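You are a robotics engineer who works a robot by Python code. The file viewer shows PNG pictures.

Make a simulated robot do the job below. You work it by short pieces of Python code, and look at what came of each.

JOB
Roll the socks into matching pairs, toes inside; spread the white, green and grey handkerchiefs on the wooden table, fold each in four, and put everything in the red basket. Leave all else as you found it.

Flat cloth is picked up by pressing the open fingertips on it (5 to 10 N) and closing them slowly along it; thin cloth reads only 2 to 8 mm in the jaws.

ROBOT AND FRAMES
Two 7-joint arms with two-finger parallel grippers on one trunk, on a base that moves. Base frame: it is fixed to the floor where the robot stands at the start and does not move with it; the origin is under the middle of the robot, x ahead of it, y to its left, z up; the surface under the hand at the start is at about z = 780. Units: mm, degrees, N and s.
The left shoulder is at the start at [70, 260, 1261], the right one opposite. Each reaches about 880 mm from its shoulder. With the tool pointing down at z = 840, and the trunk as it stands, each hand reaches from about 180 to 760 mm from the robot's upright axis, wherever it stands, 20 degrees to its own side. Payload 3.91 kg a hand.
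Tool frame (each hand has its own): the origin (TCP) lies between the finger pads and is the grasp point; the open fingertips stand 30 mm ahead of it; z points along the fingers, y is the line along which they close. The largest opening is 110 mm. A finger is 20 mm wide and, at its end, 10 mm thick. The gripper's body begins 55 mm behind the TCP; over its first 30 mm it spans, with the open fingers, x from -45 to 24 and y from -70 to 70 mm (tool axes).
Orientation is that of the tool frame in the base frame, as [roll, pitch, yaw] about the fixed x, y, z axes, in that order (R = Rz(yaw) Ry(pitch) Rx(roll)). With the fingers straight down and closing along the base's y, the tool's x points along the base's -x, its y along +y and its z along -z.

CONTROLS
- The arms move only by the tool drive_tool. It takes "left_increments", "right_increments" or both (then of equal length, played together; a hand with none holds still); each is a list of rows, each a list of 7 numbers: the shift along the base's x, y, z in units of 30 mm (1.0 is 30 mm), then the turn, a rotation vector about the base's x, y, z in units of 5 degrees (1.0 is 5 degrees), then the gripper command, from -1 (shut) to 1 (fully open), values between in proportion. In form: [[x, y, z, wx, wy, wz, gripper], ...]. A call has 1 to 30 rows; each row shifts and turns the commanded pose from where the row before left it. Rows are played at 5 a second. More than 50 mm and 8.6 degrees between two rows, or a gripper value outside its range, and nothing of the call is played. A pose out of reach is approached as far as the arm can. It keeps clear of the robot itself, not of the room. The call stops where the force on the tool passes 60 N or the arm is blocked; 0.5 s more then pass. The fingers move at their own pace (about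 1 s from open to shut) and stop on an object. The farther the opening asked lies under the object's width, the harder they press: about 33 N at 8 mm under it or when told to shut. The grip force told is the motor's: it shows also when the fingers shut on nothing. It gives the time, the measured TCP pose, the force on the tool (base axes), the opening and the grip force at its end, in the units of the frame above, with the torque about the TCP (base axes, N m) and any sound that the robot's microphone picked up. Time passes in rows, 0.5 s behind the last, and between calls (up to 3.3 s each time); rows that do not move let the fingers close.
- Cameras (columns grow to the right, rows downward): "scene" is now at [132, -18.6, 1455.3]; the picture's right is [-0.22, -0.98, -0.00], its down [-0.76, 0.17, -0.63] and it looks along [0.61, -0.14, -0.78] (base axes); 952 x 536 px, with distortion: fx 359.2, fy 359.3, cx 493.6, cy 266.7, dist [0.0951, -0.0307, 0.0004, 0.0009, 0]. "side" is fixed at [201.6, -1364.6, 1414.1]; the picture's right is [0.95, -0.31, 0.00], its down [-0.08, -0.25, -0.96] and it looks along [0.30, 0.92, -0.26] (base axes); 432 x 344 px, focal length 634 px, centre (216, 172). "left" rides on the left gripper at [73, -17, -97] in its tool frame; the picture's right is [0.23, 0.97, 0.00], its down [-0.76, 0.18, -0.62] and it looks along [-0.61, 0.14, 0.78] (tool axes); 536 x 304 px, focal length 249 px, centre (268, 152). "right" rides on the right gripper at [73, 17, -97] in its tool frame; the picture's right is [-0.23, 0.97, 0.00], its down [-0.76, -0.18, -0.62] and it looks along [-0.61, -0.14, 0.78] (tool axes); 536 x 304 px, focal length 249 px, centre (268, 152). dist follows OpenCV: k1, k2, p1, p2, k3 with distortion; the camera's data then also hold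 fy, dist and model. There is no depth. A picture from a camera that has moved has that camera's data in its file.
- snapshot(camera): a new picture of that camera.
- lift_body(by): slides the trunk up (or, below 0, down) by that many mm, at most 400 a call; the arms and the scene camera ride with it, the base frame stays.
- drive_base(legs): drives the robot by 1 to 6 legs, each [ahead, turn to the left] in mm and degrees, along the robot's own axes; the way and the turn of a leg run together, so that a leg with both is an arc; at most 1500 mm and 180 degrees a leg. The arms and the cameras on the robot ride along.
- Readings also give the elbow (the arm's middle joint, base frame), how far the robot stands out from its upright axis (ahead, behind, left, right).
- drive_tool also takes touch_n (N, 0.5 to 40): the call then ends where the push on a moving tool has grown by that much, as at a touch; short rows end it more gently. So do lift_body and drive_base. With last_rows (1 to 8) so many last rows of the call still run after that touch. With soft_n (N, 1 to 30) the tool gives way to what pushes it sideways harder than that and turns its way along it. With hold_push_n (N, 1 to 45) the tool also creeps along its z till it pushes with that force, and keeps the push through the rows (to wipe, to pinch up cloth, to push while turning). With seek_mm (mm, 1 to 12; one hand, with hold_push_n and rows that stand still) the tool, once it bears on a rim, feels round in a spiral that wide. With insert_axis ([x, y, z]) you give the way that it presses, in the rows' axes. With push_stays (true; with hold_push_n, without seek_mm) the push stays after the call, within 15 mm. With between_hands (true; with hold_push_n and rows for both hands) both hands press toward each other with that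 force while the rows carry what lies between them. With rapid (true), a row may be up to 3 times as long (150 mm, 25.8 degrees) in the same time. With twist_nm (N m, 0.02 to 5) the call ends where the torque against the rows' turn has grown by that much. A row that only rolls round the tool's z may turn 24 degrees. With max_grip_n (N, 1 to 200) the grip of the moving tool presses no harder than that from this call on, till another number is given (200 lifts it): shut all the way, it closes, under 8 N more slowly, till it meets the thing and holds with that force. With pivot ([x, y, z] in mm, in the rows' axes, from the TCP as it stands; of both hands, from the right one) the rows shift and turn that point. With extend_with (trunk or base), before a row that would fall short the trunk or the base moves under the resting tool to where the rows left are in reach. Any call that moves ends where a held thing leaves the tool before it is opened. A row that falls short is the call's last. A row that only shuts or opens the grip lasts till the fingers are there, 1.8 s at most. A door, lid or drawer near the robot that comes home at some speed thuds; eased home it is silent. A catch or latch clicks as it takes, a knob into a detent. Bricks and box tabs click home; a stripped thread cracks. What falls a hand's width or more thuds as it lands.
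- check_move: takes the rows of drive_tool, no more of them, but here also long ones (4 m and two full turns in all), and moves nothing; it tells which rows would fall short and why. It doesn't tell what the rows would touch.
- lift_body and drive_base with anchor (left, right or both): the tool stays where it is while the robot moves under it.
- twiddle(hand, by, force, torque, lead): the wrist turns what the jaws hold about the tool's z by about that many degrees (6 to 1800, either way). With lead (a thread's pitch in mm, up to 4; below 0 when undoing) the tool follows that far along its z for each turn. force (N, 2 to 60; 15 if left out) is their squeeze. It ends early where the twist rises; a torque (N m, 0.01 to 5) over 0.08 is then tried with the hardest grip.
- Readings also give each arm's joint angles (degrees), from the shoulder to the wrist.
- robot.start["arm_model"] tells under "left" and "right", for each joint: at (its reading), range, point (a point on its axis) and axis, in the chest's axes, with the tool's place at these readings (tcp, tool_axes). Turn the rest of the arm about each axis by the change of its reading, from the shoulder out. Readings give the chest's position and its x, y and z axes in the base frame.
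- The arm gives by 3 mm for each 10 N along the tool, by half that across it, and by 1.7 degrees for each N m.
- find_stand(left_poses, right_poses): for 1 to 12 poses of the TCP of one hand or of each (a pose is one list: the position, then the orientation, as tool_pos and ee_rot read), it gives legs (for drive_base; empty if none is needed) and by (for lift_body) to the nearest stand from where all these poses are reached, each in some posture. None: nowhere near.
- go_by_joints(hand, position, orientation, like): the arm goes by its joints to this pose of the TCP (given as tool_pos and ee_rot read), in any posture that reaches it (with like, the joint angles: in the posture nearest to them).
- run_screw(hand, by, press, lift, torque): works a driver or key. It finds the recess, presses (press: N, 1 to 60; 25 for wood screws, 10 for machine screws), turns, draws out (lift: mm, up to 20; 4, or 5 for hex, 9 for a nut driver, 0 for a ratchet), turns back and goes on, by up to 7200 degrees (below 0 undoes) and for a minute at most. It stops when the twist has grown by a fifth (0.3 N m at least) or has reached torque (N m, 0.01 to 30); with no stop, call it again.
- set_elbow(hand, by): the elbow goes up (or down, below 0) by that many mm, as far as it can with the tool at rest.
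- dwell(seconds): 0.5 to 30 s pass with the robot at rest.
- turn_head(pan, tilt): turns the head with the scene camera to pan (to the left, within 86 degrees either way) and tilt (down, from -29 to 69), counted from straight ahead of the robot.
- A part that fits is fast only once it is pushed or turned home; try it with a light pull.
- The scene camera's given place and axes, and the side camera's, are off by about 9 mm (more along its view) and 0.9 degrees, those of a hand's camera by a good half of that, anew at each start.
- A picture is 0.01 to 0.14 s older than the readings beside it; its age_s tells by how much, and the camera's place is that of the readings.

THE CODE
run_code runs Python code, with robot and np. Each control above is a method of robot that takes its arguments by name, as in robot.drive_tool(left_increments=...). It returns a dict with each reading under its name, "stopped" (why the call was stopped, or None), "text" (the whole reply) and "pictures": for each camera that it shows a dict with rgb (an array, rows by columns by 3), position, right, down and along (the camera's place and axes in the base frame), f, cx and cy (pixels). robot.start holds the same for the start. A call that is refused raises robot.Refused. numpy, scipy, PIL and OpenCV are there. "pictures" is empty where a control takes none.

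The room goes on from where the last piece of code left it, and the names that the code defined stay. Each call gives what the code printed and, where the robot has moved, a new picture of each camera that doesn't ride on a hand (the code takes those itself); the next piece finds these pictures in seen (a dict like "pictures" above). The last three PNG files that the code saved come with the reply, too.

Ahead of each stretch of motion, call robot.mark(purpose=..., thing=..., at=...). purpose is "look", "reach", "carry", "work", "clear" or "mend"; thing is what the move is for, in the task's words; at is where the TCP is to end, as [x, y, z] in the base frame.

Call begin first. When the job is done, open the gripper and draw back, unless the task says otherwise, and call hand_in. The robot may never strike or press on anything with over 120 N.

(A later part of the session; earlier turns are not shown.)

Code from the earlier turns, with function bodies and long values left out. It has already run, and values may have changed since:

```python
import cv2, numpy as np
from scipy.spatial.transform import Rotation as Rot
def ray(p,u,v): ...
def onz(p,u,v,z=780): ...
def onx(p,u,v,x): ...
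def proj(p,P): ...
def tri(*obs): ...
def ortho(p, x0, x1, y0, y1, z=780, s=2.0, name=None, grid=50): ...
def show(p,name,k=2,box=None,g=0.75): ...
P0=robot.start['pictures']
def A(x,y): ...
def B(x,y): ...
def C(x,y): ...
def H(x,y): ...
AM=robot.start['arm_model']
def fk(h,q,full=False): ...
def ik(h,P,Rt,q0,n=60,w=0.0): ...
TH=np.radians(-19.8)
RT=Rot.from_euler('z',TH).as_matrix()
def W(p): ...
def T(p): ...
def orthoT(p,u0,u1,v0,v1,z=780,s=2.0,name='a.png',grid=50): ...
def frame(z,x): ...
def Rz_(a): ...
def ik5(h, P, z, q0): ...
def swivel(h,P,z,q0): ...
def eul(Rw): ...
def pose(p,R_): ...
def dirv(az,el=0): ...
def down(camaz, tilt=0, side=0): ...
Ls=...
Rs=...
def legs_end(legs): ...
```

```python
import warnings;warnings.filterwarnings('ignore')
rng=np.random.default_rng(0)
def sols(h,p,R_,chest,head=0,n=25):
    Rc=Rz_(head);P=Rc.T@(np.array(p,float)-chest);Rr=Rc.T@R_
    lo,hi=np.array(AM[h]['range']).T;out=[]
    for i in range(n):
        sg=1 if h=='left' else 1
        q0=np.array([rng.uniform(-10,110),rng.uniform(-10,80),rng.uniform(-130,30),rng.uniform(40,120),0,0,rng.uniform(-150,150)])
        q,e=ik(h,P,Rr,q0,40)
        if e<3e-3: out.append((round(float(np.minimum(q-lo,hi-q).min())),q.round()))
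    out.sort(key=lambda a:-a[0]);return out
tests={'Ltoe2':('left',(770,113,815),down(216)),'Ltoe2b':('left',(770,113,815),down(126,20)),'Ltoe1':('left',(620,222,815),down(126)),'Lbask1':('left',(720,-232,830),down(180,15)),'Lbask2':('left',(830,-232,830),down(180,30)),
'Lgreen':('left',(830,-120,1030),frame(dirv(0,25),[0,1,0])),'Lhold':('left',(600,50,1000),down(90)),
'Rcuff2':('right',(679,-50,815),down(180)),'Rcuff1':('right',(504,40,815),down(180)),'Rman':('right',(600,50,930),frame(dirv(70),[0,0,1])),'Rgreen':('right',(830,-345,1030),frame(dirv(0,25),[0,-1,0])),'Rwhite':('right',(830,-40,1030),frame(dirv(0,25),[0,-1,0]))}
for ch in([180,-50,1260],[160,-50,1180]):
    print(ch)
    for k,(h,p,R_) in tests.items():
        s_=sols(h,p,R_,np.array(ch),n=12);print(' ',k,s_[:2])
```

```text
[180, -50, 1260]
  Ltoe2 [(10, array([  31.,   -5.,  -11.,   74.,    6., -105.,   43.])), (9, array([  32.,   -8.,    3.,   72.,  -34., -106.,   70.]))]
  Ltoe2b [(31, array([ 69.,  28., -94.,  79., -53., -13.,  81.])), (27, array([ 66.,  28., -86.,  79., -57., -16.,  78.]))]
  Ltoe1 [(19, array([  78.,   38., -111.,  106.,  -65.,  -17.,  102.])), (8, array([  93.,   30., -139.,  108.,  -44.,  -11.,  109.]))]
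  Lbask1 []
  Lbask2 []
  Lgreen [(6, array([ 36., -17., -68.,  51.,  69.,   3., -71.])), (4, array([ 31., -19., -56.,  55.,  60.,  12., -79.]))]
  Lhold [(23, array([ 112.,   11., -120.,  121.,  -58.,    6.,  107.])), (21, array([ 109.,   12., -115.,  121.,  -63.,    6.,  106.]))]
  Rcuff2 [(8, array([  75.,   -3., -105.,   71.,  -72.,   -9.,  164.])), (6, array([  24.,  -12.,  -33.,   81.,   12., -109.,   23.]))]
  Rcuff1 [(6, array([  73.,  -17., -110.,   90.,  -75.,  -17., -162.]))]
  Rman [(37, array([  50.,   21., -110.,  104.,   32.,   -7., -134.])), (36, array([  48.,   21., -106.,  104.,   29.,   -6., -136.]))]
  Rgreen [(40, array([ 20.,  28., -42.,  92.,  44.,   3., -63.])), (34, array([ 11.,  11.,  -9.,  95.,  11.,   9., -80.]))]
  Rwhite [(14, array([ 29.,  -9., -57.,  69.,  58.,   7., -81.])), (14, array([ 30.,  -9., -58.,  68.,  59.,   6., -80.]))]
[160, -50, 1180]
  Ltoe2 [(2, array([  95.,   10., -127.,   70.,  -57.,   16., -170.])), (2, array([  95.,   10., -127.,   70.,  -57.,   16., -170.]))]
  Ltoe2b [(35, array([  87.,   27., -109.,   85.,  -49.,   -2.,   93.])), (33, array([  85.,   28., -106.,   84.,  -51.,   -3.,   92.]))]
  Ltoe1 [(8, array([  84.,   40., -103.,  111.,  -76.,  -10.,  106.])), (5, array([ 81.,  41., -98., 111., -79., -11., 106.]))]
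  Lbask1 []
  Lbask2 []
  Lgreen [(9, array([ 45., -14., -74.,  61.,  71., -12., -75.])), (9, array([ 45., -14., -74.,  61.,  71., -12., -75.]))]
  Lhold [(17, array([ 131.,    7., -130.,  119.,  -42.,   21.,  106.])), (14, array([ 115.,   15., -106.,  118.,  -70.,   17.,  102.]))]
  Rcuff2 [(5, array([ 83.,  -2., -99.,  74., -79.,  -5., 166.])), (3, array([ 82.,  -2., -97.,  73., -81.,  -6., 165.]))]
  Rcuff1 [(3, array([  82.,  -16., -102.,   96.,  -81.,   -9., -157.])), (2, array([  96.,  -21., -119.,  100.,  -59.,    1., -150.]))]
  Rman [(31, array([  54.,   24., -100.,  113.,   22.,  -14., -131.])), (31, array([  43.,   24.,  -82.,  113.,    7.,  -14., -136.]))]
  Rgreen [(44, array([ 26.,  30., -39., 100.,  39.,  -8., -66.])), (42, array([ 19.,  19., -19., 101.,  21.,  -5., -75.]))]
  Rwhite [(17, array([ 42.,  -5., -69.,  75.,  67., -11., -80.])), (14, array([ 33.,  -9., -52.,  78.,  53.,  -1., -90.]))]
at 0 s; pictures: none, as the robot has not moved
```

```python
KIN={}
for h in('left','right'):
    P,Rt,pts,axs=fk(h,np.zeros(7),True)
    Ks=[np.array([[0,-a[2],a[1]],[a[2],0,-a[0]],[-a[1],a[0],0]]) for a in axs]
    KIN[h]=(P,Rt,pts,axs,np.array(Ks),np.array([k@k for k in Ks]),*np.array(AM[h]['range']).T)
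def fkv(h,Q):
    P0_,R0,pts,axs,K,K2,lo,hi=KIN[h];n=len(Q);Rm=np.tile(np.eye(3),(n,1,1));t=np.zeros((n,3));PP=np.zeros((n,7,3));AA=np.zeros((n,7,3));a=np.radians(Q)
    for i in range(7):
        PP[:,i]=Rm@pts[i]+t;AA[:,i]=Rm@axs[i]
        Ri=np.eye(3)+np.sin(a[:,i])[:,None,None]*K[i]+(1-np.cos(a[:,i]))[:,None,None]*K2[i]
        t=t+np.einsum('nij,nj->ni',Rm,pts[i]-Ri@pts[i]);Rm=Rm@Ri
    return Rm@P0_+t,Rm@R0,PP,AA
def ikv(h,P,Rt,Q,n=40,gain=0.0):
    lo,hi=KIN[h][6:];Q=np.array(Q,float)
    for it in range(n):
        p,r,PP,AA=fkv(h,Q)
        e=np.c_[(P-p)/200,Rot.from_matrix(Rt@r.transpose(0,2,1)).as_rotvec()]
        J=np.concatenate([np.cross(AA,p[:,None]-PP)/200,AA],2).transpose(0,2,1)
        Jp=J.transpose(0,2,1)@np.linalg.inv(J@J.transpose(0,2,1)+1e-3*np.eye(6))
        dq=np.degrees(np.einsum('nij,nj->ni',Jp,e))
        if gain and it<n-4:
            g=np.exp(np.clip(-(Q-lo)/12,-20,2))-np.exp(np.clip(-(hi-Q)/12,-20,2));g/=np.abs(g).max(1,keepdims=True)+1e-9
            dq+=gain*(g-np.einsum('nij,nj->ni',Jp@J,g))*(1-it/n)
        dq*=np.minimum(1,25/(np.abs(dq).max(1,keepdims=True)+1e-9));Q=Q+dq
    Q=(Q+180)%360-180
    return Q,np.linalg.norm(e,axis=1),np.minimum(Q-lo,hi-Q).min(1)
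def best(h,p,R_,chest,head=0,n=24,k=1):
    Rc=Rz_(head);P=Rc.T@(np.array(p,float)-chest);Rr=Rc.T@R_
    Q=np.c_[rng.uniform(0,110,n),rng.uniform(-10,70,n),rng.uniform(-130,30,n),rng.uniform(40,120,n),np.zeros(n),np.zeros(n),rng.uniform(-150,150,n)]
    Q,e,m=ikv(h,P,Rr,Q,40,12);m[e>3e-3]=-99;i=np.argsort(-m)
    return (int(m[i[0]]),Q[i[0]].round().astype(int).tolist()) if k==1 else [(int(m[j]),Q[j].round().astype(int).tolist()) for j in i[:k]]
for cz in(1200,1260,1340):
    print('chest',cz)
    for x in(620,540,460,380,300):
        print(x,[best('left',(x,y,812),down(150),np.array([0,0,cz]),n=10)[0] for y in(300,200,100,0,-100,-200)])
for y in(200,0,-100):
    print(y,[(a,best('left',(450,y,812),down(a),np.array([0,0,1280]),n=12)) for a in(90,180,270,0)])
```

```text
chest 1200
620 [22, 22, 21, 6, -4, -99]
540 [22, 23, 22, 17, -1, -14]
460 [22, 22, 21, 18, 5, -10]
380 [18, 17, 7, 3, 6, -6]
300 [4, 1, -3, 0, -4, -5]
chest 1260
620 [24, 23, 20, 7, -99, -99]
540 [25, 24, 22, 15, 0, -99]
460 [24, 23, 22, 18, 4, -9]
380 [23, 21, 14, 11, 5, -5]
300 [13, 10, -2, -3, 0, -2]
chest 1340
620 [31, 26, 17, -99, -99, -99]
540 [28, 26, 24, 12, -1, -99]
460 [28, 26, 23, 18, 4, -99]
380 [28, 24, 19, 17, 7, -5]
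300 [27, 22, 14, 11, 12, -3]
200 [(90, (24, [79, 25, -118, 101, -59, -15, 74])), (180, (12, [71, 28, -103, 99, -70, -20, 159])), (270, (25, [80, 25, -119, 101, -58, -15, -106])), (0, (24, [79, 25, -118, 101, -59, -15, -16]))]
0 [(90, (18, [78, -4, -117, 82, -62, -8, 87])), (180, (6, [17, -11, -34, 89, 2, -108, 33])), (270, (18, [78, -4, -117, 82, -63, -8, -93])), (0, (18, [78, -4, -117, 82, -62, -8, -3]))]
-100 [(90, (4, [72, -19, -109, 59, -70, -8, 79])), (180, (5, [66, -17, -96, 55, -78, -20, 161])), (270, (4, [73, -19, -111, 59, -68, -6, -100])), (0, (4, [73, -19, -111, 59, -69, -6, -10]))]
at 0 s; pictures: none, as the robot has not moved
```

```python
S=dict(robot.start)
def upd(r):
    global S
    for k,v in r.items():
        if k!='pictures':S[k]=v
    return r
def cur(h):
    return T(S[h+'_tool_pos']),RT.T@Rot.from_euler('xyz',S[h+'_ee_rot'],degrees=True).as_matrix()
def chest():
    ax=np.array(S['chest axes'])[0];return T(S['chest position']),np.degrees(np.arctan2(ax[1],ax[0])-TH)
def st():
    print('t',S['time'],'stopped',S['stopped'],'chest',chest()[0].round(),round(chest()[1],1))
    for h in('left','right'):
        p,r=cur(h);print(' ',h,p.round(1),'z',r[:,2].round(2),'x',r[:,0].round(2),'F',T(S[h+'_ft_force']).round(1),'open',S[h+'_opening'],'grip',S[h+'_grasp_force'],'q',np.round(S[h+'_joint angles']).astype(int).tolist(),'elb',T(S[h+'_elbow']).round())
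RL=down(126,10);RR=down(0)
pl=np.array([500,110,960.]);pr=np.array([480,-130,960.])
bl=best('left',pl,RL,np.array([0,0,1260]));br=best('right',pr,RR,np.array([0,0,1260]));print(bl,br)
robot.mark(purpose='reach',thing='far blue sock',at=pl.tolist())
r=upd(robot.go_by_joints(hand='left',position=pl.tolist(),orientation=eul(RL).tolist(),like=bl[1]));print(r['text'][:300])
robot.mark(purpose='reach',thing='far blue sock',at=pr.tolist())
r=upd(robot.go_by_joints(hand='right',position=pr.tolist(),orientation=eul(RR).tolist(),like=br[1]));st()
robot.mark(purpose='reach',thing='far blue sock',at=W([650,137,960]).tolist())
r=upd(robot.drive_base(legs=[[155,-20]]));st();print(r['text'])
```

```text
(27, [102, 19, -117, 109, -57, -2, 124]) (24, [105, 15, -121, 108, -60, 5, 1])
time: 5.7
left_tool_pos: [500.1, 109.8, 959.4]
left_ee_rot: [179.9, 9.9, 126.1]
left_ft_force: [-0.1, -0.3, 0.0]
left_wrist_torque: [0.02, -0.01, 0.01]
left_opening: 110.0
left_grasp_force: 0.0
left_joint angles: [100.4, 19.2, -115.1, 108.6, -58.3, -2.9, 123.8]
left_elbow: [433.0, 358.0, 1315.0]
rig
Traceback (most recent call last):
  File "code9", line 22, in <module>
    r=upd(robot.go_by_joints(hand='right',position=pr.tolist(),orientation=eul(RR).tolist(),like=br[1]));st()
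          ~~~~~~~~~~~~~~~~~~^^^^^^^^^^^^^^^^^^^^^^^^^^^^^^^^^^^^^^^^^^^^^^^^^^^^^^^^^^^^^^^^^^^^^^^^^^^
Refused: it found no way there; nothing moved
at 6 s; pictures: scene, side
```

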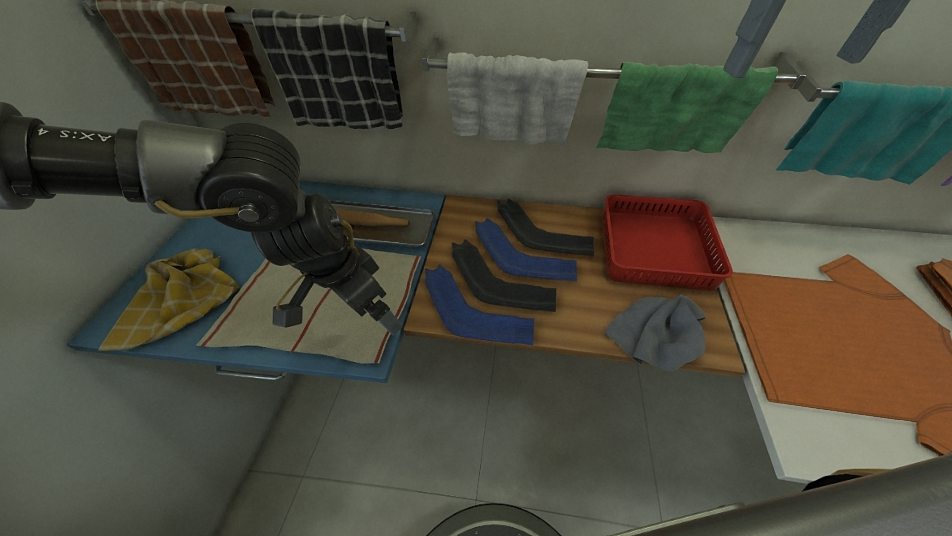

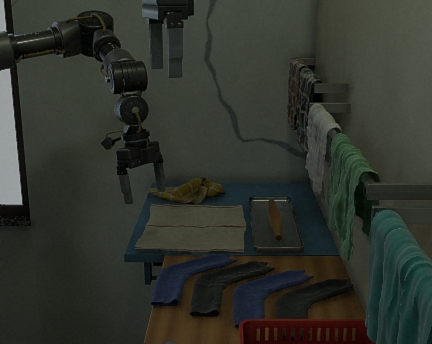

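```python
q0=np.array(S['right_joint angles']);ch=np.array([0,0,1260.])
def jdev(h,q0,q1):
    s=np.linspace(0,1,30)[:,None];p,_,PP,_=fkv(h,q0+(np.array(q1)-q0)*s);p=p+ch
    a,b=p[0],p[-1];d=(b-a)/np.linalg.norm(b-a);t=np.clip((p-a)@d,0,np.linalg.norm(b-a))
    return np.linalg.norm(p-a-t[:,None]*d,axis=1).max().round(),(min(a[2],b[2])-p[:,2].min()).round()
for p in([480,-130,960],[480,-250,960],[480,-350,980],[450,-450,1000]):
  for az in(0,-45,-90,180):
    n=60;Q=np.c_[rng.uniform(-10,110,n),rng.uniform(-10,90,n),rng.uniform(-130,30,n),rng.uniform(40,120,n),np.zeros(n),np.zeros(n),rng.uniform(-150,150,n)]
    Q,e,m=ikv('right',np.array(p)-ch,down(az),Q,30)
    c=[(jdev('right',q0,q),q.round().astype(int).tolist()) for q,ee,mm in zip(Q,e,m) if ee<3e-3 and mm>3]
    c.sort(key=lambda a:a[0][0]);print(p,az,c[:1])
```

```text
[480, -130, 960] 0 [((np.float64(262.0), np.float64(10.0)), [114, 8, -137, 110, -42, 9, 6])]
[480, -130, 960] -45 [((np.float64(264.0), np.float64(8.0)), [112, 10, -134, 109, -46, 9, 50])]
[480, -130, 960] -90 [((np.float64(259.0), np.float64(11.0)), [116, 6, -141, 110, -38, 10, 97])]
[480, -130, 960] 180 []
[480, -250, 960] 0 [((np.float64(257.0), np.float64(19.0)), [114, 26, -140, 114, -46, 6, -9])]
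[480, -250, 960] -45 [((np.float64(255.0), np.float64(20.0)), [116, 25, -143, 114, -44, 6, 36])]
[480, -250, 960] -90 [((np.float64(261.0), np.float64(17.0)), [111, 29, -133, 114, -54, 5, 79])]
[480, -250, 960] 180 [((np.float64(263.0), np.float64(16.0)), [109, 31, -129, 113, -58, 4, 168])]
[480, -350, 980] 0 [((np.float64(249.0), np.float64(28.0)), [118, 41, -140, 112, -54, 8, -25])]
[480, -350, 980] -45 [((np.float64(249.0), np.float64(28.0)), [118, 41, -140, 112, -54, 8, 20])]
[480, -350, 980] -90 [((np.float64(40.0), np.float64(0.0)), [-59, 142, 33, 113, -48, 9, 66])]
[480, -350, 980] 180 [((np.float64(247.0), np.float64(30.0)), [119, 40, -143, 113, -51, 8, 155])]
[450, -450, 1000] 0 [((np.float64(37.0), np.float64(0.0)), [-46, 136, 13, 113, -40, 13, -37])]
[450, -450, 1000] -45 [((np.float64(32.0), np.float64(0.0)), [-55, 124, 36, 111, -61, 9, 4])]
[450, -450, 1000] -90 [((np.float64(31.0), np.float64(0.0)), [-59, 122, 44, 111, -67, 8, 48])]
[450, -450, 1000] 180 [((np.float64(31.0), np.float64(0.0)), [-61, 121, 47, 111, -69, 8, 137])]
at 6 s; pictures: none, as the robot has not moved
```

```python
res=[]
for i in range(150):
    p=np.array([rng.uniform(400,640),rng.uniform(-560,-200),rng.uniform(950,1200)])
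    R_=Rot.from_rotvec([rng.uniform(0,.5),rng.uniform(-.6,0),0]).as_matrix()@down(rng.uniform(-60,20))
    n=16;Q=np.c_[rng.uniform(20,110,n),rng.uniform(10,80,n),rng.uniform(-130,-30,n),rng.uniform(40,120,n),np.zeros(n),np.zeros(n),rng.uniform(-50,50,n)]
    Q,e,m=ikv('right',p-ch,R_,Q,25)
    for q,ee,mm in zip(Q,e,m):
        if ee<3e-3 and mm>5 and q[1]<72 and q[0]>10:
            d=jdev('right',q0,q)
            if d[0]<185 and d[1]<40: res.append((np.linalg.norm(p-[442,-378,1326])+np.linalg.norm(p-[480,-130,960]),d,p.round(),R_,q.round()))
res.sort(key=lambda a:a[0])
for a in res[:10]:print(round(a[0]),a[1],a[2],a[3][:,2].round(2),a[4])
```

```text
at 6 s; pictures: none, as the robot has not moved
```

```python
N=6000
Q=np.c_[rng.uniform(-10,110,N),rng.uniform(0,88,N),rng.uniform(-130,30,N),rng.uniform(60,135,N),rng.uniform(-75,40,N),rng.uniform(-70,50,N),rng.uniform(-50,50,N)]
p,r_,_,_=fkv('right',Q);p=p+ch
ok=(p[:,2]>930)&(p[:,0]>300)&(p[:,0]<650)&(p[:,1]<-100)&(r_[:,2,2]<0.1)
res=[]
for q,pp,rr in zip(Q[ok],p[ok],r_[ok]):
    d=jdev('right',q0,q)
    if d[0]<190 and d[1]<45:res.append((np.linalg.norm(pp-[442,-378,1326])+np.linalg.norm(pp-[480,-130,960]),d,pp.round(),rr,q.round()))
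res.sort(key=lambda a:a[0]);print(ok.sum(),len(res))
for a in res[:25]:print(round(a[0]),[int(x) for x in a[1]],a[2],a[3][:,2].round(2),a[4])
```

```text
861 471
444 [170, 9] [ 471. -231. 1098.] [ 0.24  0.95 -0.19] [ 25.  57. -17. 118. -47.  24. -28.]
446 [162, 6] [ 465. -287. 1152.] [ 0.43  0.76 -0.49] [ 45.  75. -29. 129. -49.  13.  14.]
447 [156, 7] [ 444. -248. 1108.] [ 0.23  0.94 -0.26] [ 21.  57.  -5. 122. -58.  25.   9.]
447 [169, 17] [ 479. -232. 1072.] [ 0.76  0.64 -0.06] [  7.  60. -29. 134.  -2. -15. -23.]
449 [137, 3] [ 430. -294. 1165.] [ 0.05  0.96 -0.28] [ 35.  68. -15. 116. -58.  44.  -4.]
451 [59, 13] [ 451. -379. 1296.] [0.35 0.94 0.04] [ 15.  70.  18. 112. -41.  46. -24.]
451 [173, 18] [ 455. -221. 1166.] [ 0.15  0.97 -0.18] [ 63.  73. -65. 122. -20.  31.   1.]
452 [114, 22] [ 426. -278. 1230.] [0.18 0.98 0.  ] [ 24.  50.  16. 123. -63.  38. -36.]
453 [180, 9] [ 451. -226. 1038.] [ 0.48  0.81 -0.34] [ 11.  54.  -8. 130. -49.  -1.  40.]
455 [179, 1] [ 467. -261. 1066.] [ 0.31  0.89 -0.33] [ 37.  72. -45. 120. -29.  21.  48.]
456 [118, 4] [ 461. -315. 1141.] [ 0.44  0.9  -0.07] [  8.  51.  18. 120. -58.  26.  42.]
456 [159, 3] [ 416. -308. 1169.] [ 0.12  0.96 -0.26] [ 63.  86. -64. 120. -25.  46.  47.]
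457 [139, 8] [ 408. -254. 1169.] [ 0.07  0.94 -0.34] [ 36.  68. -16. 126. -54.  36.  35.]
461 [186, 12] [ 524. -245. 1101.] [0.74 0.67 0.09] [ 37.  68. -66. 125.  20.  -4.  49.]
467 [115, 31] [ 429. -254. 1253.] [ 0.32  0.92 -0.25] [ 40.  58.   5. 131. -65.  25.  21.]
470 [177, 39] [ 446. -197. 1194.] [ 0.35  0.93 -0.08] [ 72.  76. -79. 133.  -5.  12. -21.]
471 [150, 4] [ 507. -342. 1180.] [ 0.55  0.72 -0.43] [ 40.  75. -18. 120. -52.  15. -29.]
471 [133, 0] [ 502. -340. 1158.] [ 0.29  0.96 -0.06] [ 33.  74. -31. 105. -24.  46. -34.]
475 [149, 5] [ 502. -355. 1181.] [ 0.56  0.82 -0.13] [ 49.  87. -56. 117.  -5.  25. -37.]
475 [159, 26] [ 396. -204. 1162.] [ 0.14  0.99 -0.1 ] [ 43.  76. -49. 133. -15.  26.  46.]
477 [176, 10] [ 539. -261. 1077.] [ 0.88  0.45 -0.13] [ 14.  54. -26. 130.  -8. -30. -39.]
478 [133, 24] [ 376. -232. 1150.] [0.16 0.99 0.06] [ 14.  78. -31. 132.  -5.  34. -14.]
480 [88, 5] [ 488. -392. 1260.] [ 0.52  0.83 -0.22] [ 24.  77.   6. 112. -48.  33.  -1.]
480 [184, 30] [ 521. -187. 1168.] [ 0.32  0.93 -0.18] [ 53.  60. -46. 118. -32.  15. -25.]
480 [121, 0] [ 470. -319. 1076.] [0.91 0.41 0.06] [ 11.  74. -56. 135.  40. -13. -43.]
at 6 s; pictures: none, as the robot has not moved
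```

```python
qi=np.array([38,62,-32,116,-48,14,0.]);print(jdev('right',q0,qi))
p,r_=fk('right',qi);p=p+np.array(S['chest position']);print(p,r_.round(2))
robot.mark(purpose='reach',thing='far blue sock',at=p.tolist())
r=upd(robot.go_by_joints(hand='right',position=p.tolist(),orientation=eul(r_).tolist(),like=qi.tolist()));st()
robot.mark(purpose='reach',thing='far blue sock',at=W([650,137,960]).tolist())
r=upd(robot.drive_base(legs=[[155,-20]]));st();print(r['text'])
```

```text
(np.float64(192.0), np.float64(4.0))
[ 505.86004983 -249.92770593 1073.97357748] [[ 0.79 -0.52  0.34]
 [-0.49 -0.19  0.85]
 [-0.37 -0.84 -0.4 ]]
t 9.2 stopped None chest [   0.   -0. 1260.] 19.8
  left [433.2 272.8 959.6] z [ 0.14 -0.09 -0.99] x [-0.82  0.55 -0.17] F [ 0.  -0.1  0.1] open 110.0 grip 0.1 q [100, 19, -115, 109, -58, -3, 124] elb [ 286.  484. 1314.]
  right [ 560.4  -63.9 1073.7] z [ 0.04  0.91 -0.4 ] x [ 0.91 -0.2  -0.37] F [ 0.2 -1.  -0.5] open 110.0 grip 0.1 q [38, 62, -32, 116, -48, 14, 0] elb [ 395. -481. 1124.]
t 11.4 stopped None chest [ 151.   27. 1260.] -0.3
  left [651.8 134.5 960.3] z [ 0.1  -0.14 -0.99] x [-0.58  0.8  -0.17] F [-0.2 -0.4  0. ] open 110.0 grip 0.0 q [100, 19, -115, 109, -58, -3, 124] elb [ 586.  383. 1315.]
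  right [ 655.5 -225.9 1074.7] z [ 0.35  0.84 -0.4 ] x [ 0.78 -0.5  -0.37] F [-0.6 -0.7 -0.3] open 110.0 grip 0.0 q [38, 62, -31, 116, -49, 14, 0] elb [ 358. -561. 1125.]
time: 11.4
left_tool_pos: [658.8, -94.2, 960.3]
left_ee_rot: [179.9, 9.9, 106.0]
left_ft_force: [-0.3, -0.3, 0.0]
left_wrist_torque: [0.06, -0.03, 0.02]
left_opening: 110.0
left_grasp_force: 0.0
left_joint angles: [100.5, 19.3, -115.0, 108.7, -58.4, -2.8, 123.8]
left_elbow: [681.0, 162.0, 1315.0]
right_tool_pos: [540.2, -434.6, 1074.7]
right_ee_rot: [-115.8, 21.8, -52.5]
right_ft_force: [-0.8, -0.5, -0.3]
right_wrist_torque: [0.03, -0.07, -0.07]
right_opening: 110.0
right_grasp_force: 0.0
right_joint angles: [37.9, 61.8, -31.4, 116.2, -48.6, 13.7, 0.2]
right_elbow: [147.0, -649.0, 1125.0]
trunk travel left (down, up): [-770.0, 170.0]
robot x, y, heading: [151.1, -27.3, -20.3]
stands out: [560.0, 280.0, 430.0, 670.0]
chest position: [151.1, -25.8, 1260.3]
chest axes: [[0.9391, -0.3437, 0.0008], [0.3437, 0.9391, -0.0004], [-0.0006, 0.0007, 1.0]]
head pan, tilt: [-12.6, 51.3]
at 11 s; pictures: scene, side
```

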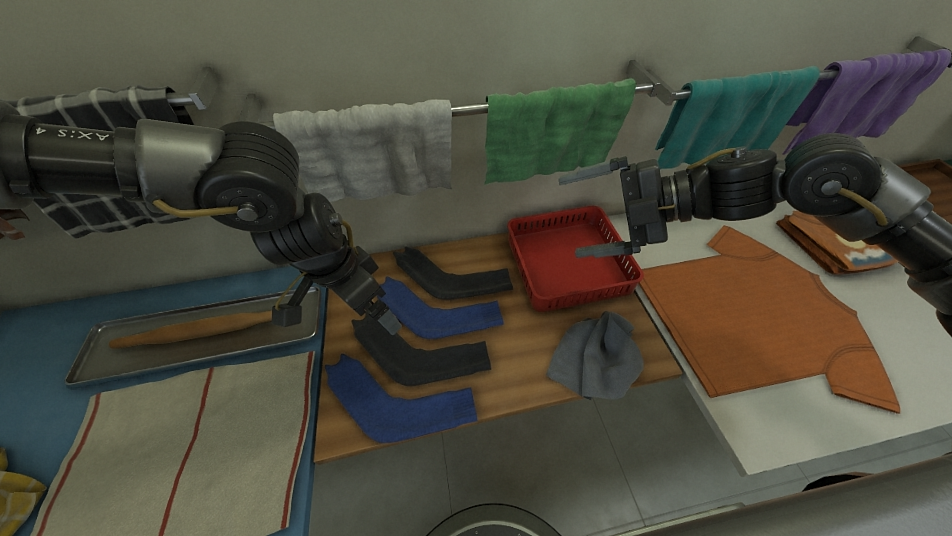

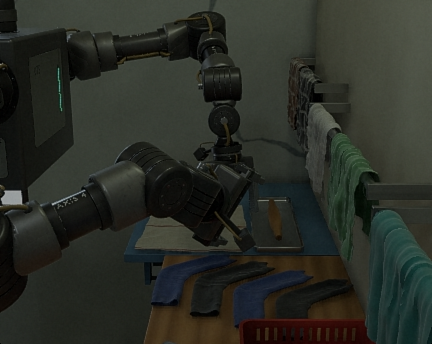

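```python
def snap(c):
    r=robot.snapshot(camera=c);return r['pictures'][c]
P1={c:snap(c) for c in('left','right')};P1.update(seen)
orthoT(P1['scene'],420,960,-460,320,786,2,'a.png')
orthoT(P1['left'],420,960,-300,320,786,2,'b.png')
show(P1['left'],'c.png',2.5)
```

```text
at 11 s; pictures: a.png, b.png, c.png
```

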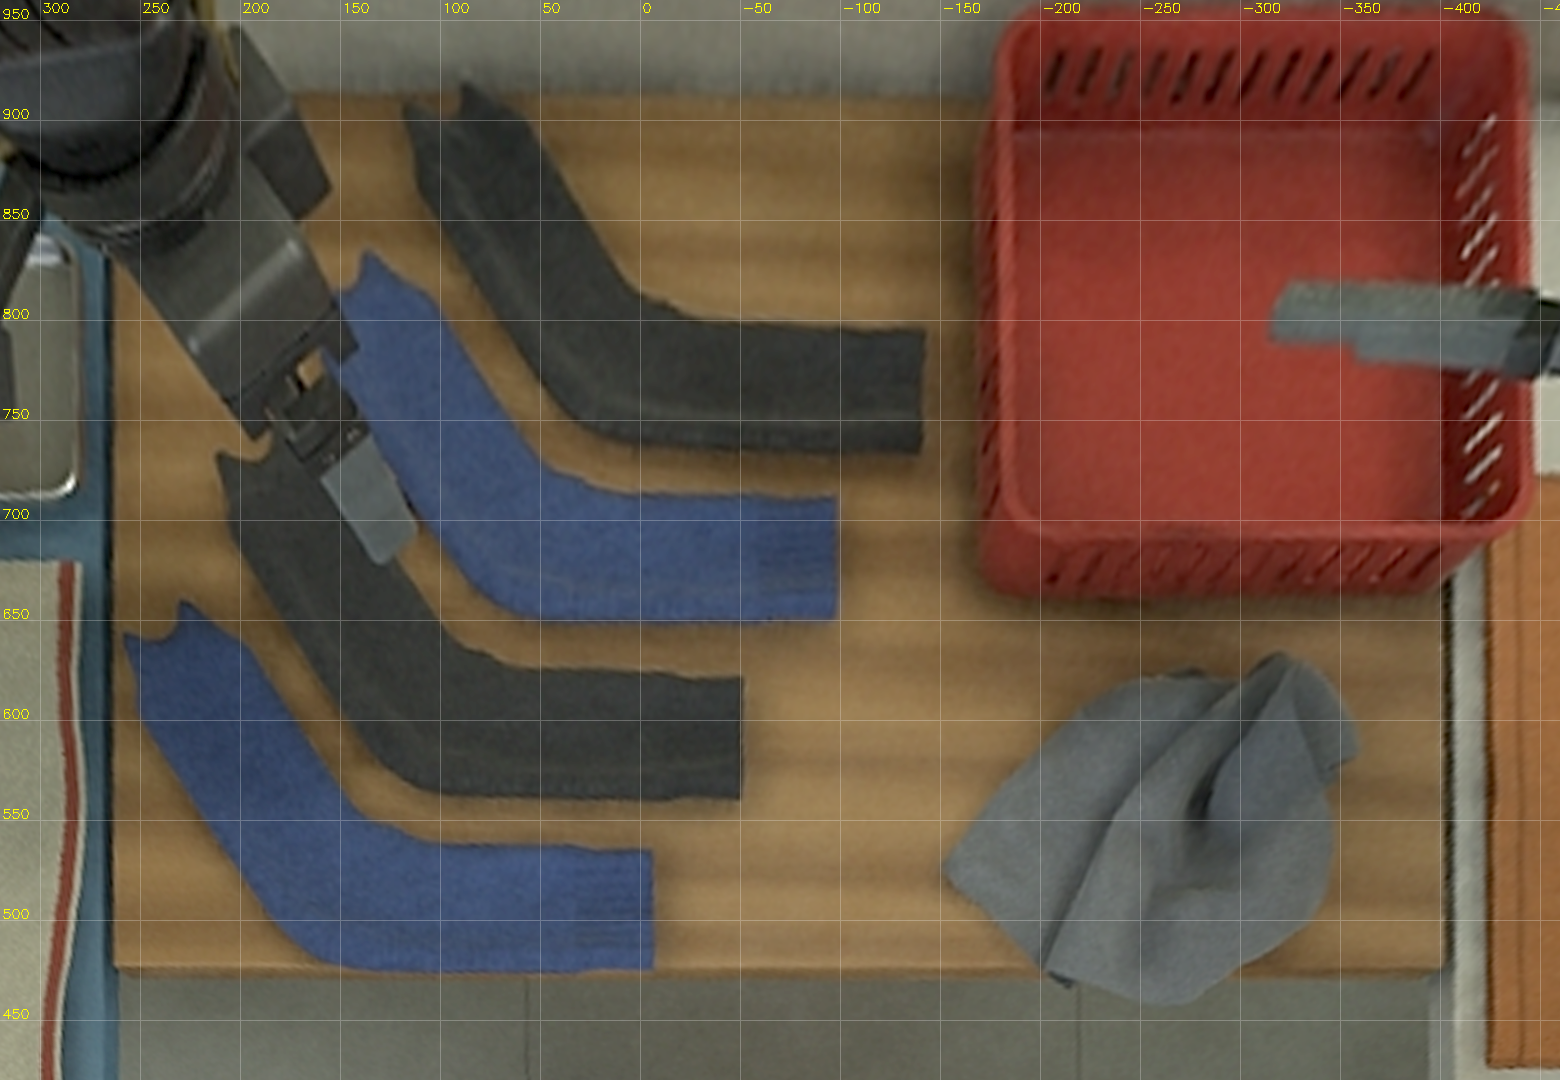

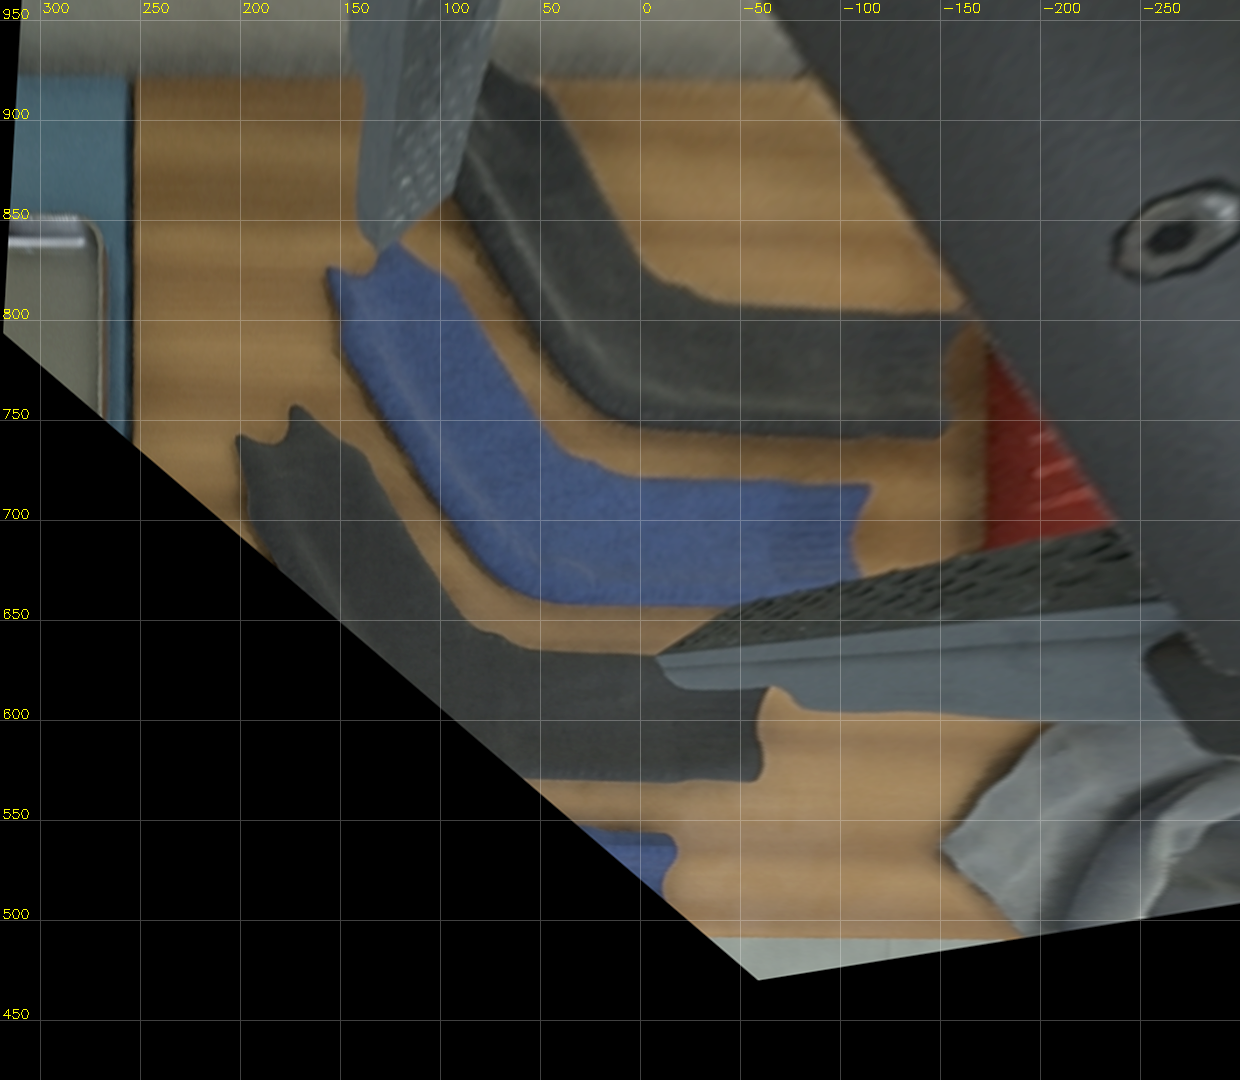

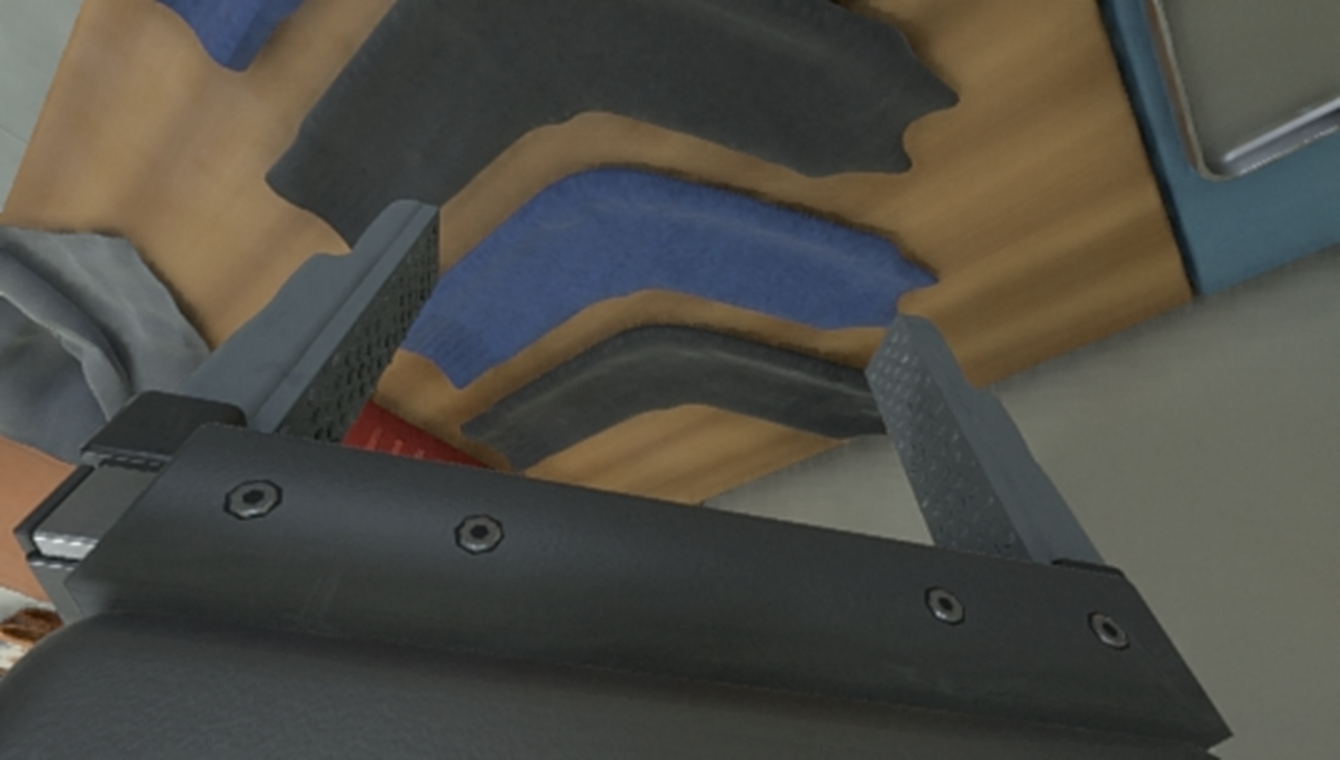

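```python
from scipy.interpolate import PchipInterpolator, CubicHermiteSpline
G={'left':110.,'right':110.}
def _curve(t,Y):
    Y=np.array(Y,float)
    if len(t)>2: d=PchipInterpolator(t,Y).derivative()(t)
    else: d=np.zeros_like(Y)
    sl=np.diff(Y,axis=0)/np.diff(t)[:,None]
    d[0]=0.5*sl[0];d[-1]=0.3*sl[-1]
    return CubicHermiteSpline(t,Y,d)
def plan(left=None,right=None,v=32,w=6.8,start=None,nmin=2):
    ws={h:x for h,x in(('left',left),('right',right)) if x};K={}
    for h,x in ws.items():
        p,r=cur(h) if not(start and h in start) else start[h][:2];g=G[h] if not(start and h in start) else start[h][2];L=[(p,r,g)]
        for a in x:
            a=tuple(a)+(None,)*(3-len(a))
            L.append((L[-1][0] if a[0] is None else np.array(a[0],float),L[-1][1] if a[1] is None else a[1],L[-1][2] if a[2] is None else a[2]))
        K[h]=L
    n=len(next(iter(K.values())))-1
    d=[max(0.7,max(max(np.linalg.norm(L[i+1][0]-L[i][0])/v,np.degrees(Rot.from_matrix(L[i+1][1]@L[i][1].T).magnitude())/w) for L in K.values())) for i in range(n)]
    t=np.r_[0,np.cumsum(d)];N=max(nmin,int(np.ceil(t[-1])))
    while True:
        ts=np.linspace(0,t[-1],N+1);out={};ok=True;tr={}
        for h,L in K.items():
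            P=_curve(t,[a[0] for a in L])(ts);s=_curve(t,t[:,None])(ts)[:,0].clip(0,t[-1])
            Rs=[];
            for x in s:
                i=min(n-1,np.searchsorted(t,x,'right')-1);f=(x-t[i])/d[i]
                Rs.append(Rot.from_rotvec(f*Rot.from_matrix(L[i+1][1]@L[i][1].T).as_rotvec()).as_matrix()@L[i][1])
            Rs=np.array(Rs);g=np.interp(ts,t,[a[2] for a in L])
            dp=np.diff(P,axis=0)@RT.T;dr=np.degrees(Rot.from_matrix(Rs[1:]@Rs[:-1].transpose(0,2,1)).as_rotvec())@RT.T
            if np.linalg.norm(dp,axis=1).max()>48 or np.linalg.norm(dr,axis=1).max()>8.4:ok=False
            out[h+'_increments']=np.c_[dp/30,dr/5,np.clip(g[1:]/55-1,-1,1)];tr[h]=(P,Rs,g)
        if ok:return out,tr
        N+=1
def chk(rows):
    n=len(next(iter(rows.values())));k=int(np.ceil(n/30));o={}
    for h,a in rows.items():
        L=[]
        for i in range(0,n,k):
            b=a[i:i+k];r=Rot.identity()
            for x in b:r=Rot.from_rotvec(np.radians(x[3:6]*5))*r
            L.append([*b[:,:3].sum(0),*(np.degrees(r.as_rotvec())/5),b[-1,6]])
        o[h]=np.array(L).tolist()
    return robot.check_move(**o)['text']
def play(rows,**kw):
    n=len(next(iter(rows.values())));k=int(np.ceil(n/30));m=int(np.ceil(n/k))
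    for i in range(0,n,m):
        r=upd(robot.drive_tool(**{h:a[i:i+m].tolist() for h,a in rows.items()},**kw))
        for h,a in rows.items():G[h.split('_')[0]]=(a[i:i+m][-1,6]+1)*55
        if r['stopped']:print('STOPPED',r['stopped']);break
    for l in r['text'].split('\n'):
        if not l.startswith(('time','left_','right_','trunk','robot x','stands','chest','head')):print('  >',l)
    return r
def move(left=None,right=None,v=32,w=6.8,dry=False,force=False,nmin=2,**kw):
    rows,tr=plan(left,right,v,w,nmin=nmin);t=chk(rows)
    if dry or 'short' in t:print('rows',len(next(iter(rows.values()))),t)
    if dry:return rows,tr
    if 'would fall short' in t and not force:raise RuntimeError('short')
    return play(rows,**kw)
def still(left=None,right=None,**kw):
    rows={h+'_increments':np.array([[0,0,0,0,0,0,np.clip(g/55-1,-1,1)] for g in x]) for h,x in(('left',left),('right',right)) if x is not None}
    return play(rows,**kw)
def mark(p,th,at):robot.mark(purpose=p,thing=th,at=W(at).round().tolist())
RL=down(125,15);RR=down(0)
tipL=np.array([790,111,788.]);gL=tipL-30*RL[:,2];gR=np.array([688,-62,818.])
LL=[(gL-70*RL[:,2],RL,44),(gL-14*RL[:,2],RL,44)];RR_=[(gR+[0,-10,70],RR,44),(gR+[0,0,14],RR,44)]
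rows,tr=move(LL,RR_,dry=True)
```

```text
rows 14 every row is in reach
at 11 s; pictures: scene, side
```

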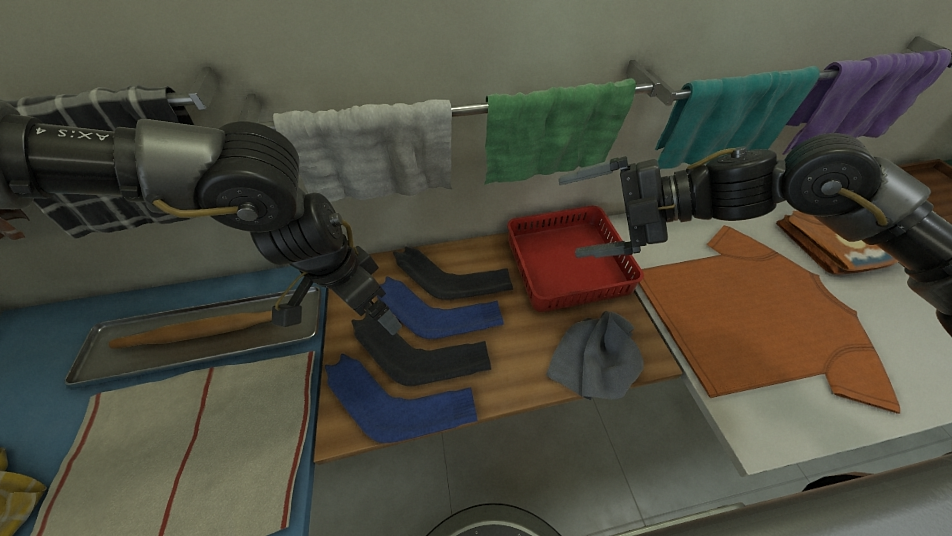

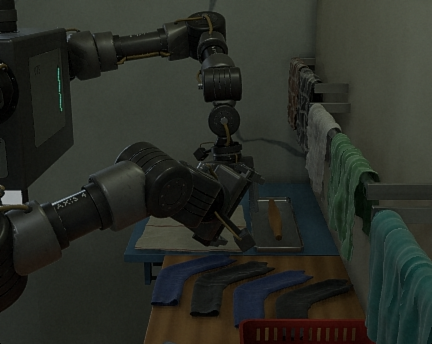

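```python
mark('reach','far blue sock',gL)
move(LL,RR_);st()
P2={c:snap(c) for c in('left','right')}
show(P2['left'],'a.png',2.5);show(P2['right'],'b.png',2.5)
```

```text
> left joints allow a turn about the tool's z of: [280.0, -230.0]
  > right joints allow a turn about the tool's z of: [200.0, -170.0]
t 14.8 stopped None chest [ 151.   27. 1259.] -0.3
  left [783.6 120.2 830.1] z [ 0.15 -0.21 -0.97] x [-0.56  0.79 -0.26] F [-0.3 -0.   0. ] open 45.0 grip 0.0 q [84, 10, -120, 65, -44, 5, 96] elb [ 597.  321. 1203.]
  right [688.1 -62.3 831.2] z [-0. -0. -1.] x [ 1.  0. -0.] F [-0.1  0.1  0. ] open 45.0 grip 0.0 q [82, 7, -111, 76, -66, -3, -20] elb [ 594. -254. 1193.]
at 15 s; pictures: scene, side, a.png, b.png
```

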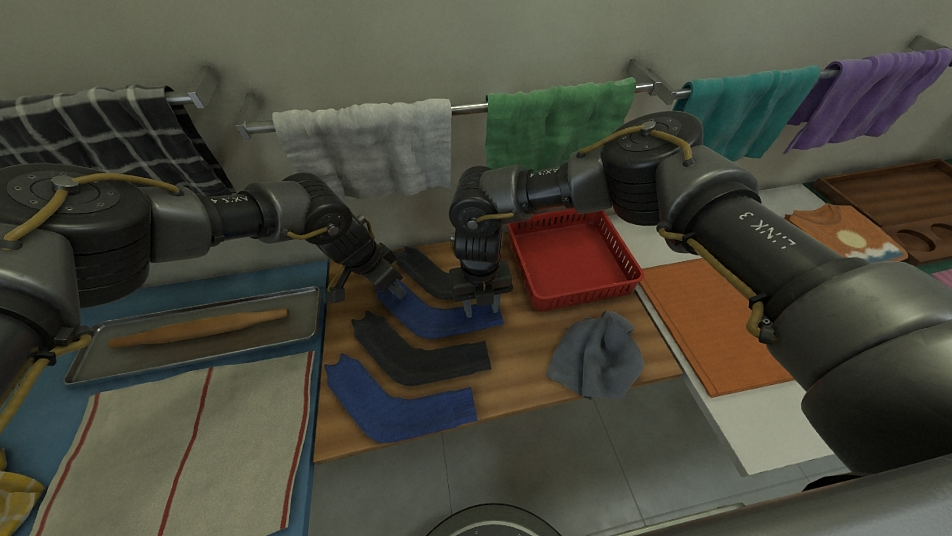

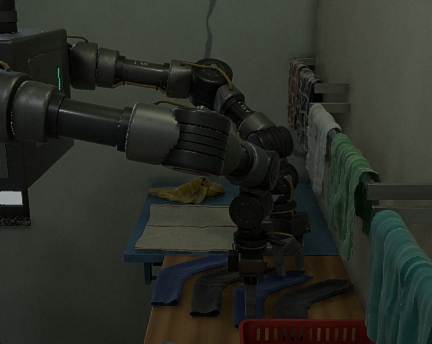

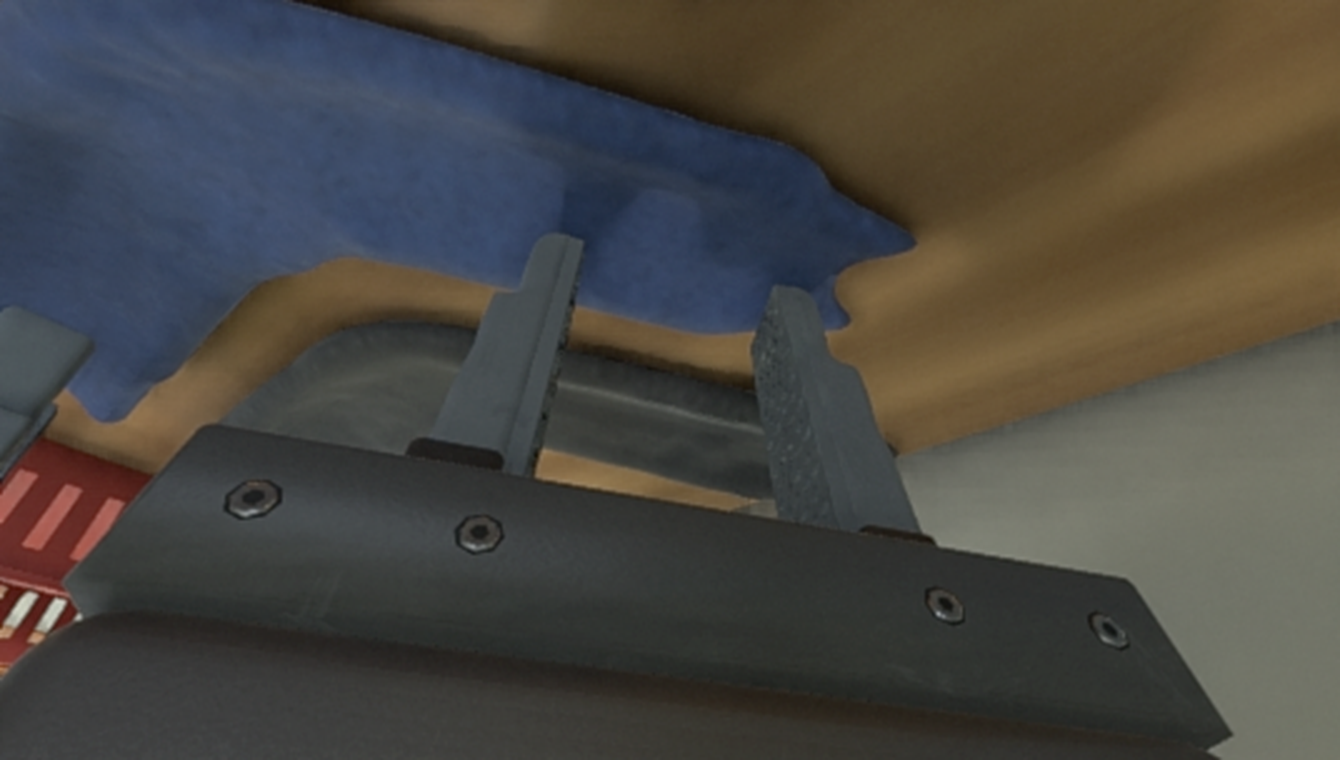

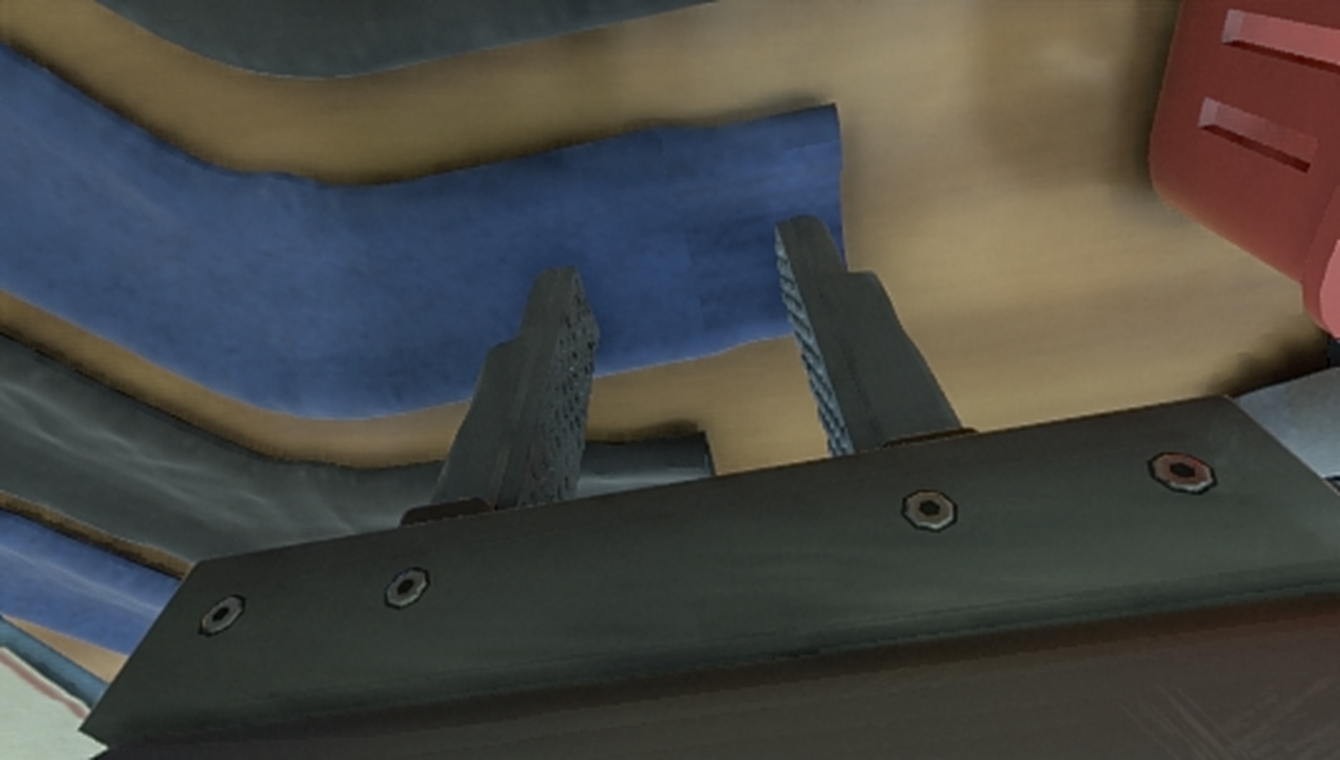

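```python
mark('work','far blue sock',gL)
still([44]*8,[44]*8,hold_push_n=7);st()
g=[38,32,26,20,14,0,0,0]
still(g,g,hold_push_n=7);st()
P2={c:snap(c) for c in('left','right')}
show(P2['left'],'a.png',2.5);show(P2['right'],'b.png',2.5)
```

```text
> left joints allow a turn about the tool's z of: [280.0, -220.0]
  > right joints allow a turn about the tool's z of: [200.0, -170.0]
t 17.1 stopped None chest [ 151.   27. 1259.] -0.3
  left [786.8 116.  813.8] z [ 0.15 -0.21 -0.97] x [-0.56  0.79 -0.26] F [-0.1  0.2  4.3] open 43.7 grip 0.0 q [82, 8, -121, 61, -43, 6, 95] elb [ 595.  310. 1189.]
  right [688.6 -62.3 812.5] z [-0. -0. -1.] x [ 1.  0. -0.] F [ 0.2 -0.   2.1] open 43.7 grip 0.1 q [80, 6, -112, 73, -65, -3, -22] elb [ 591. -249. 1180.]
  > left joints allow a turn about the tool's z of: [280.0, -220.0]
  > right joints allow a turn about the tool's z of: [200.0, -170.0]
t 24.9 stopped None chest [ 151.   27. 1259.] -0.3
  left [786.6 114.8 813.8] z [ 0.15 -0.21 -0.96] x [-0.55  0.79 -0.26] F [-0.7 -0.9  7.3] open 4.7 grip 4.9 q [82, 8, -120, 61, -43, 6, 95] elb [ 595.  310. 1188.]
  right [688.3 -62.  812.2] z [ 0. -0. -1.] x [ 1. -0.  0.] F [0.7 0.8 6.2] open 4.7 grip 7.0 q [80, 6, -112, 74, -65, -4, -22] elb [ 591. -249. 1179.]
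at 25 s; pictures: scene, side, a.png, b.png
```

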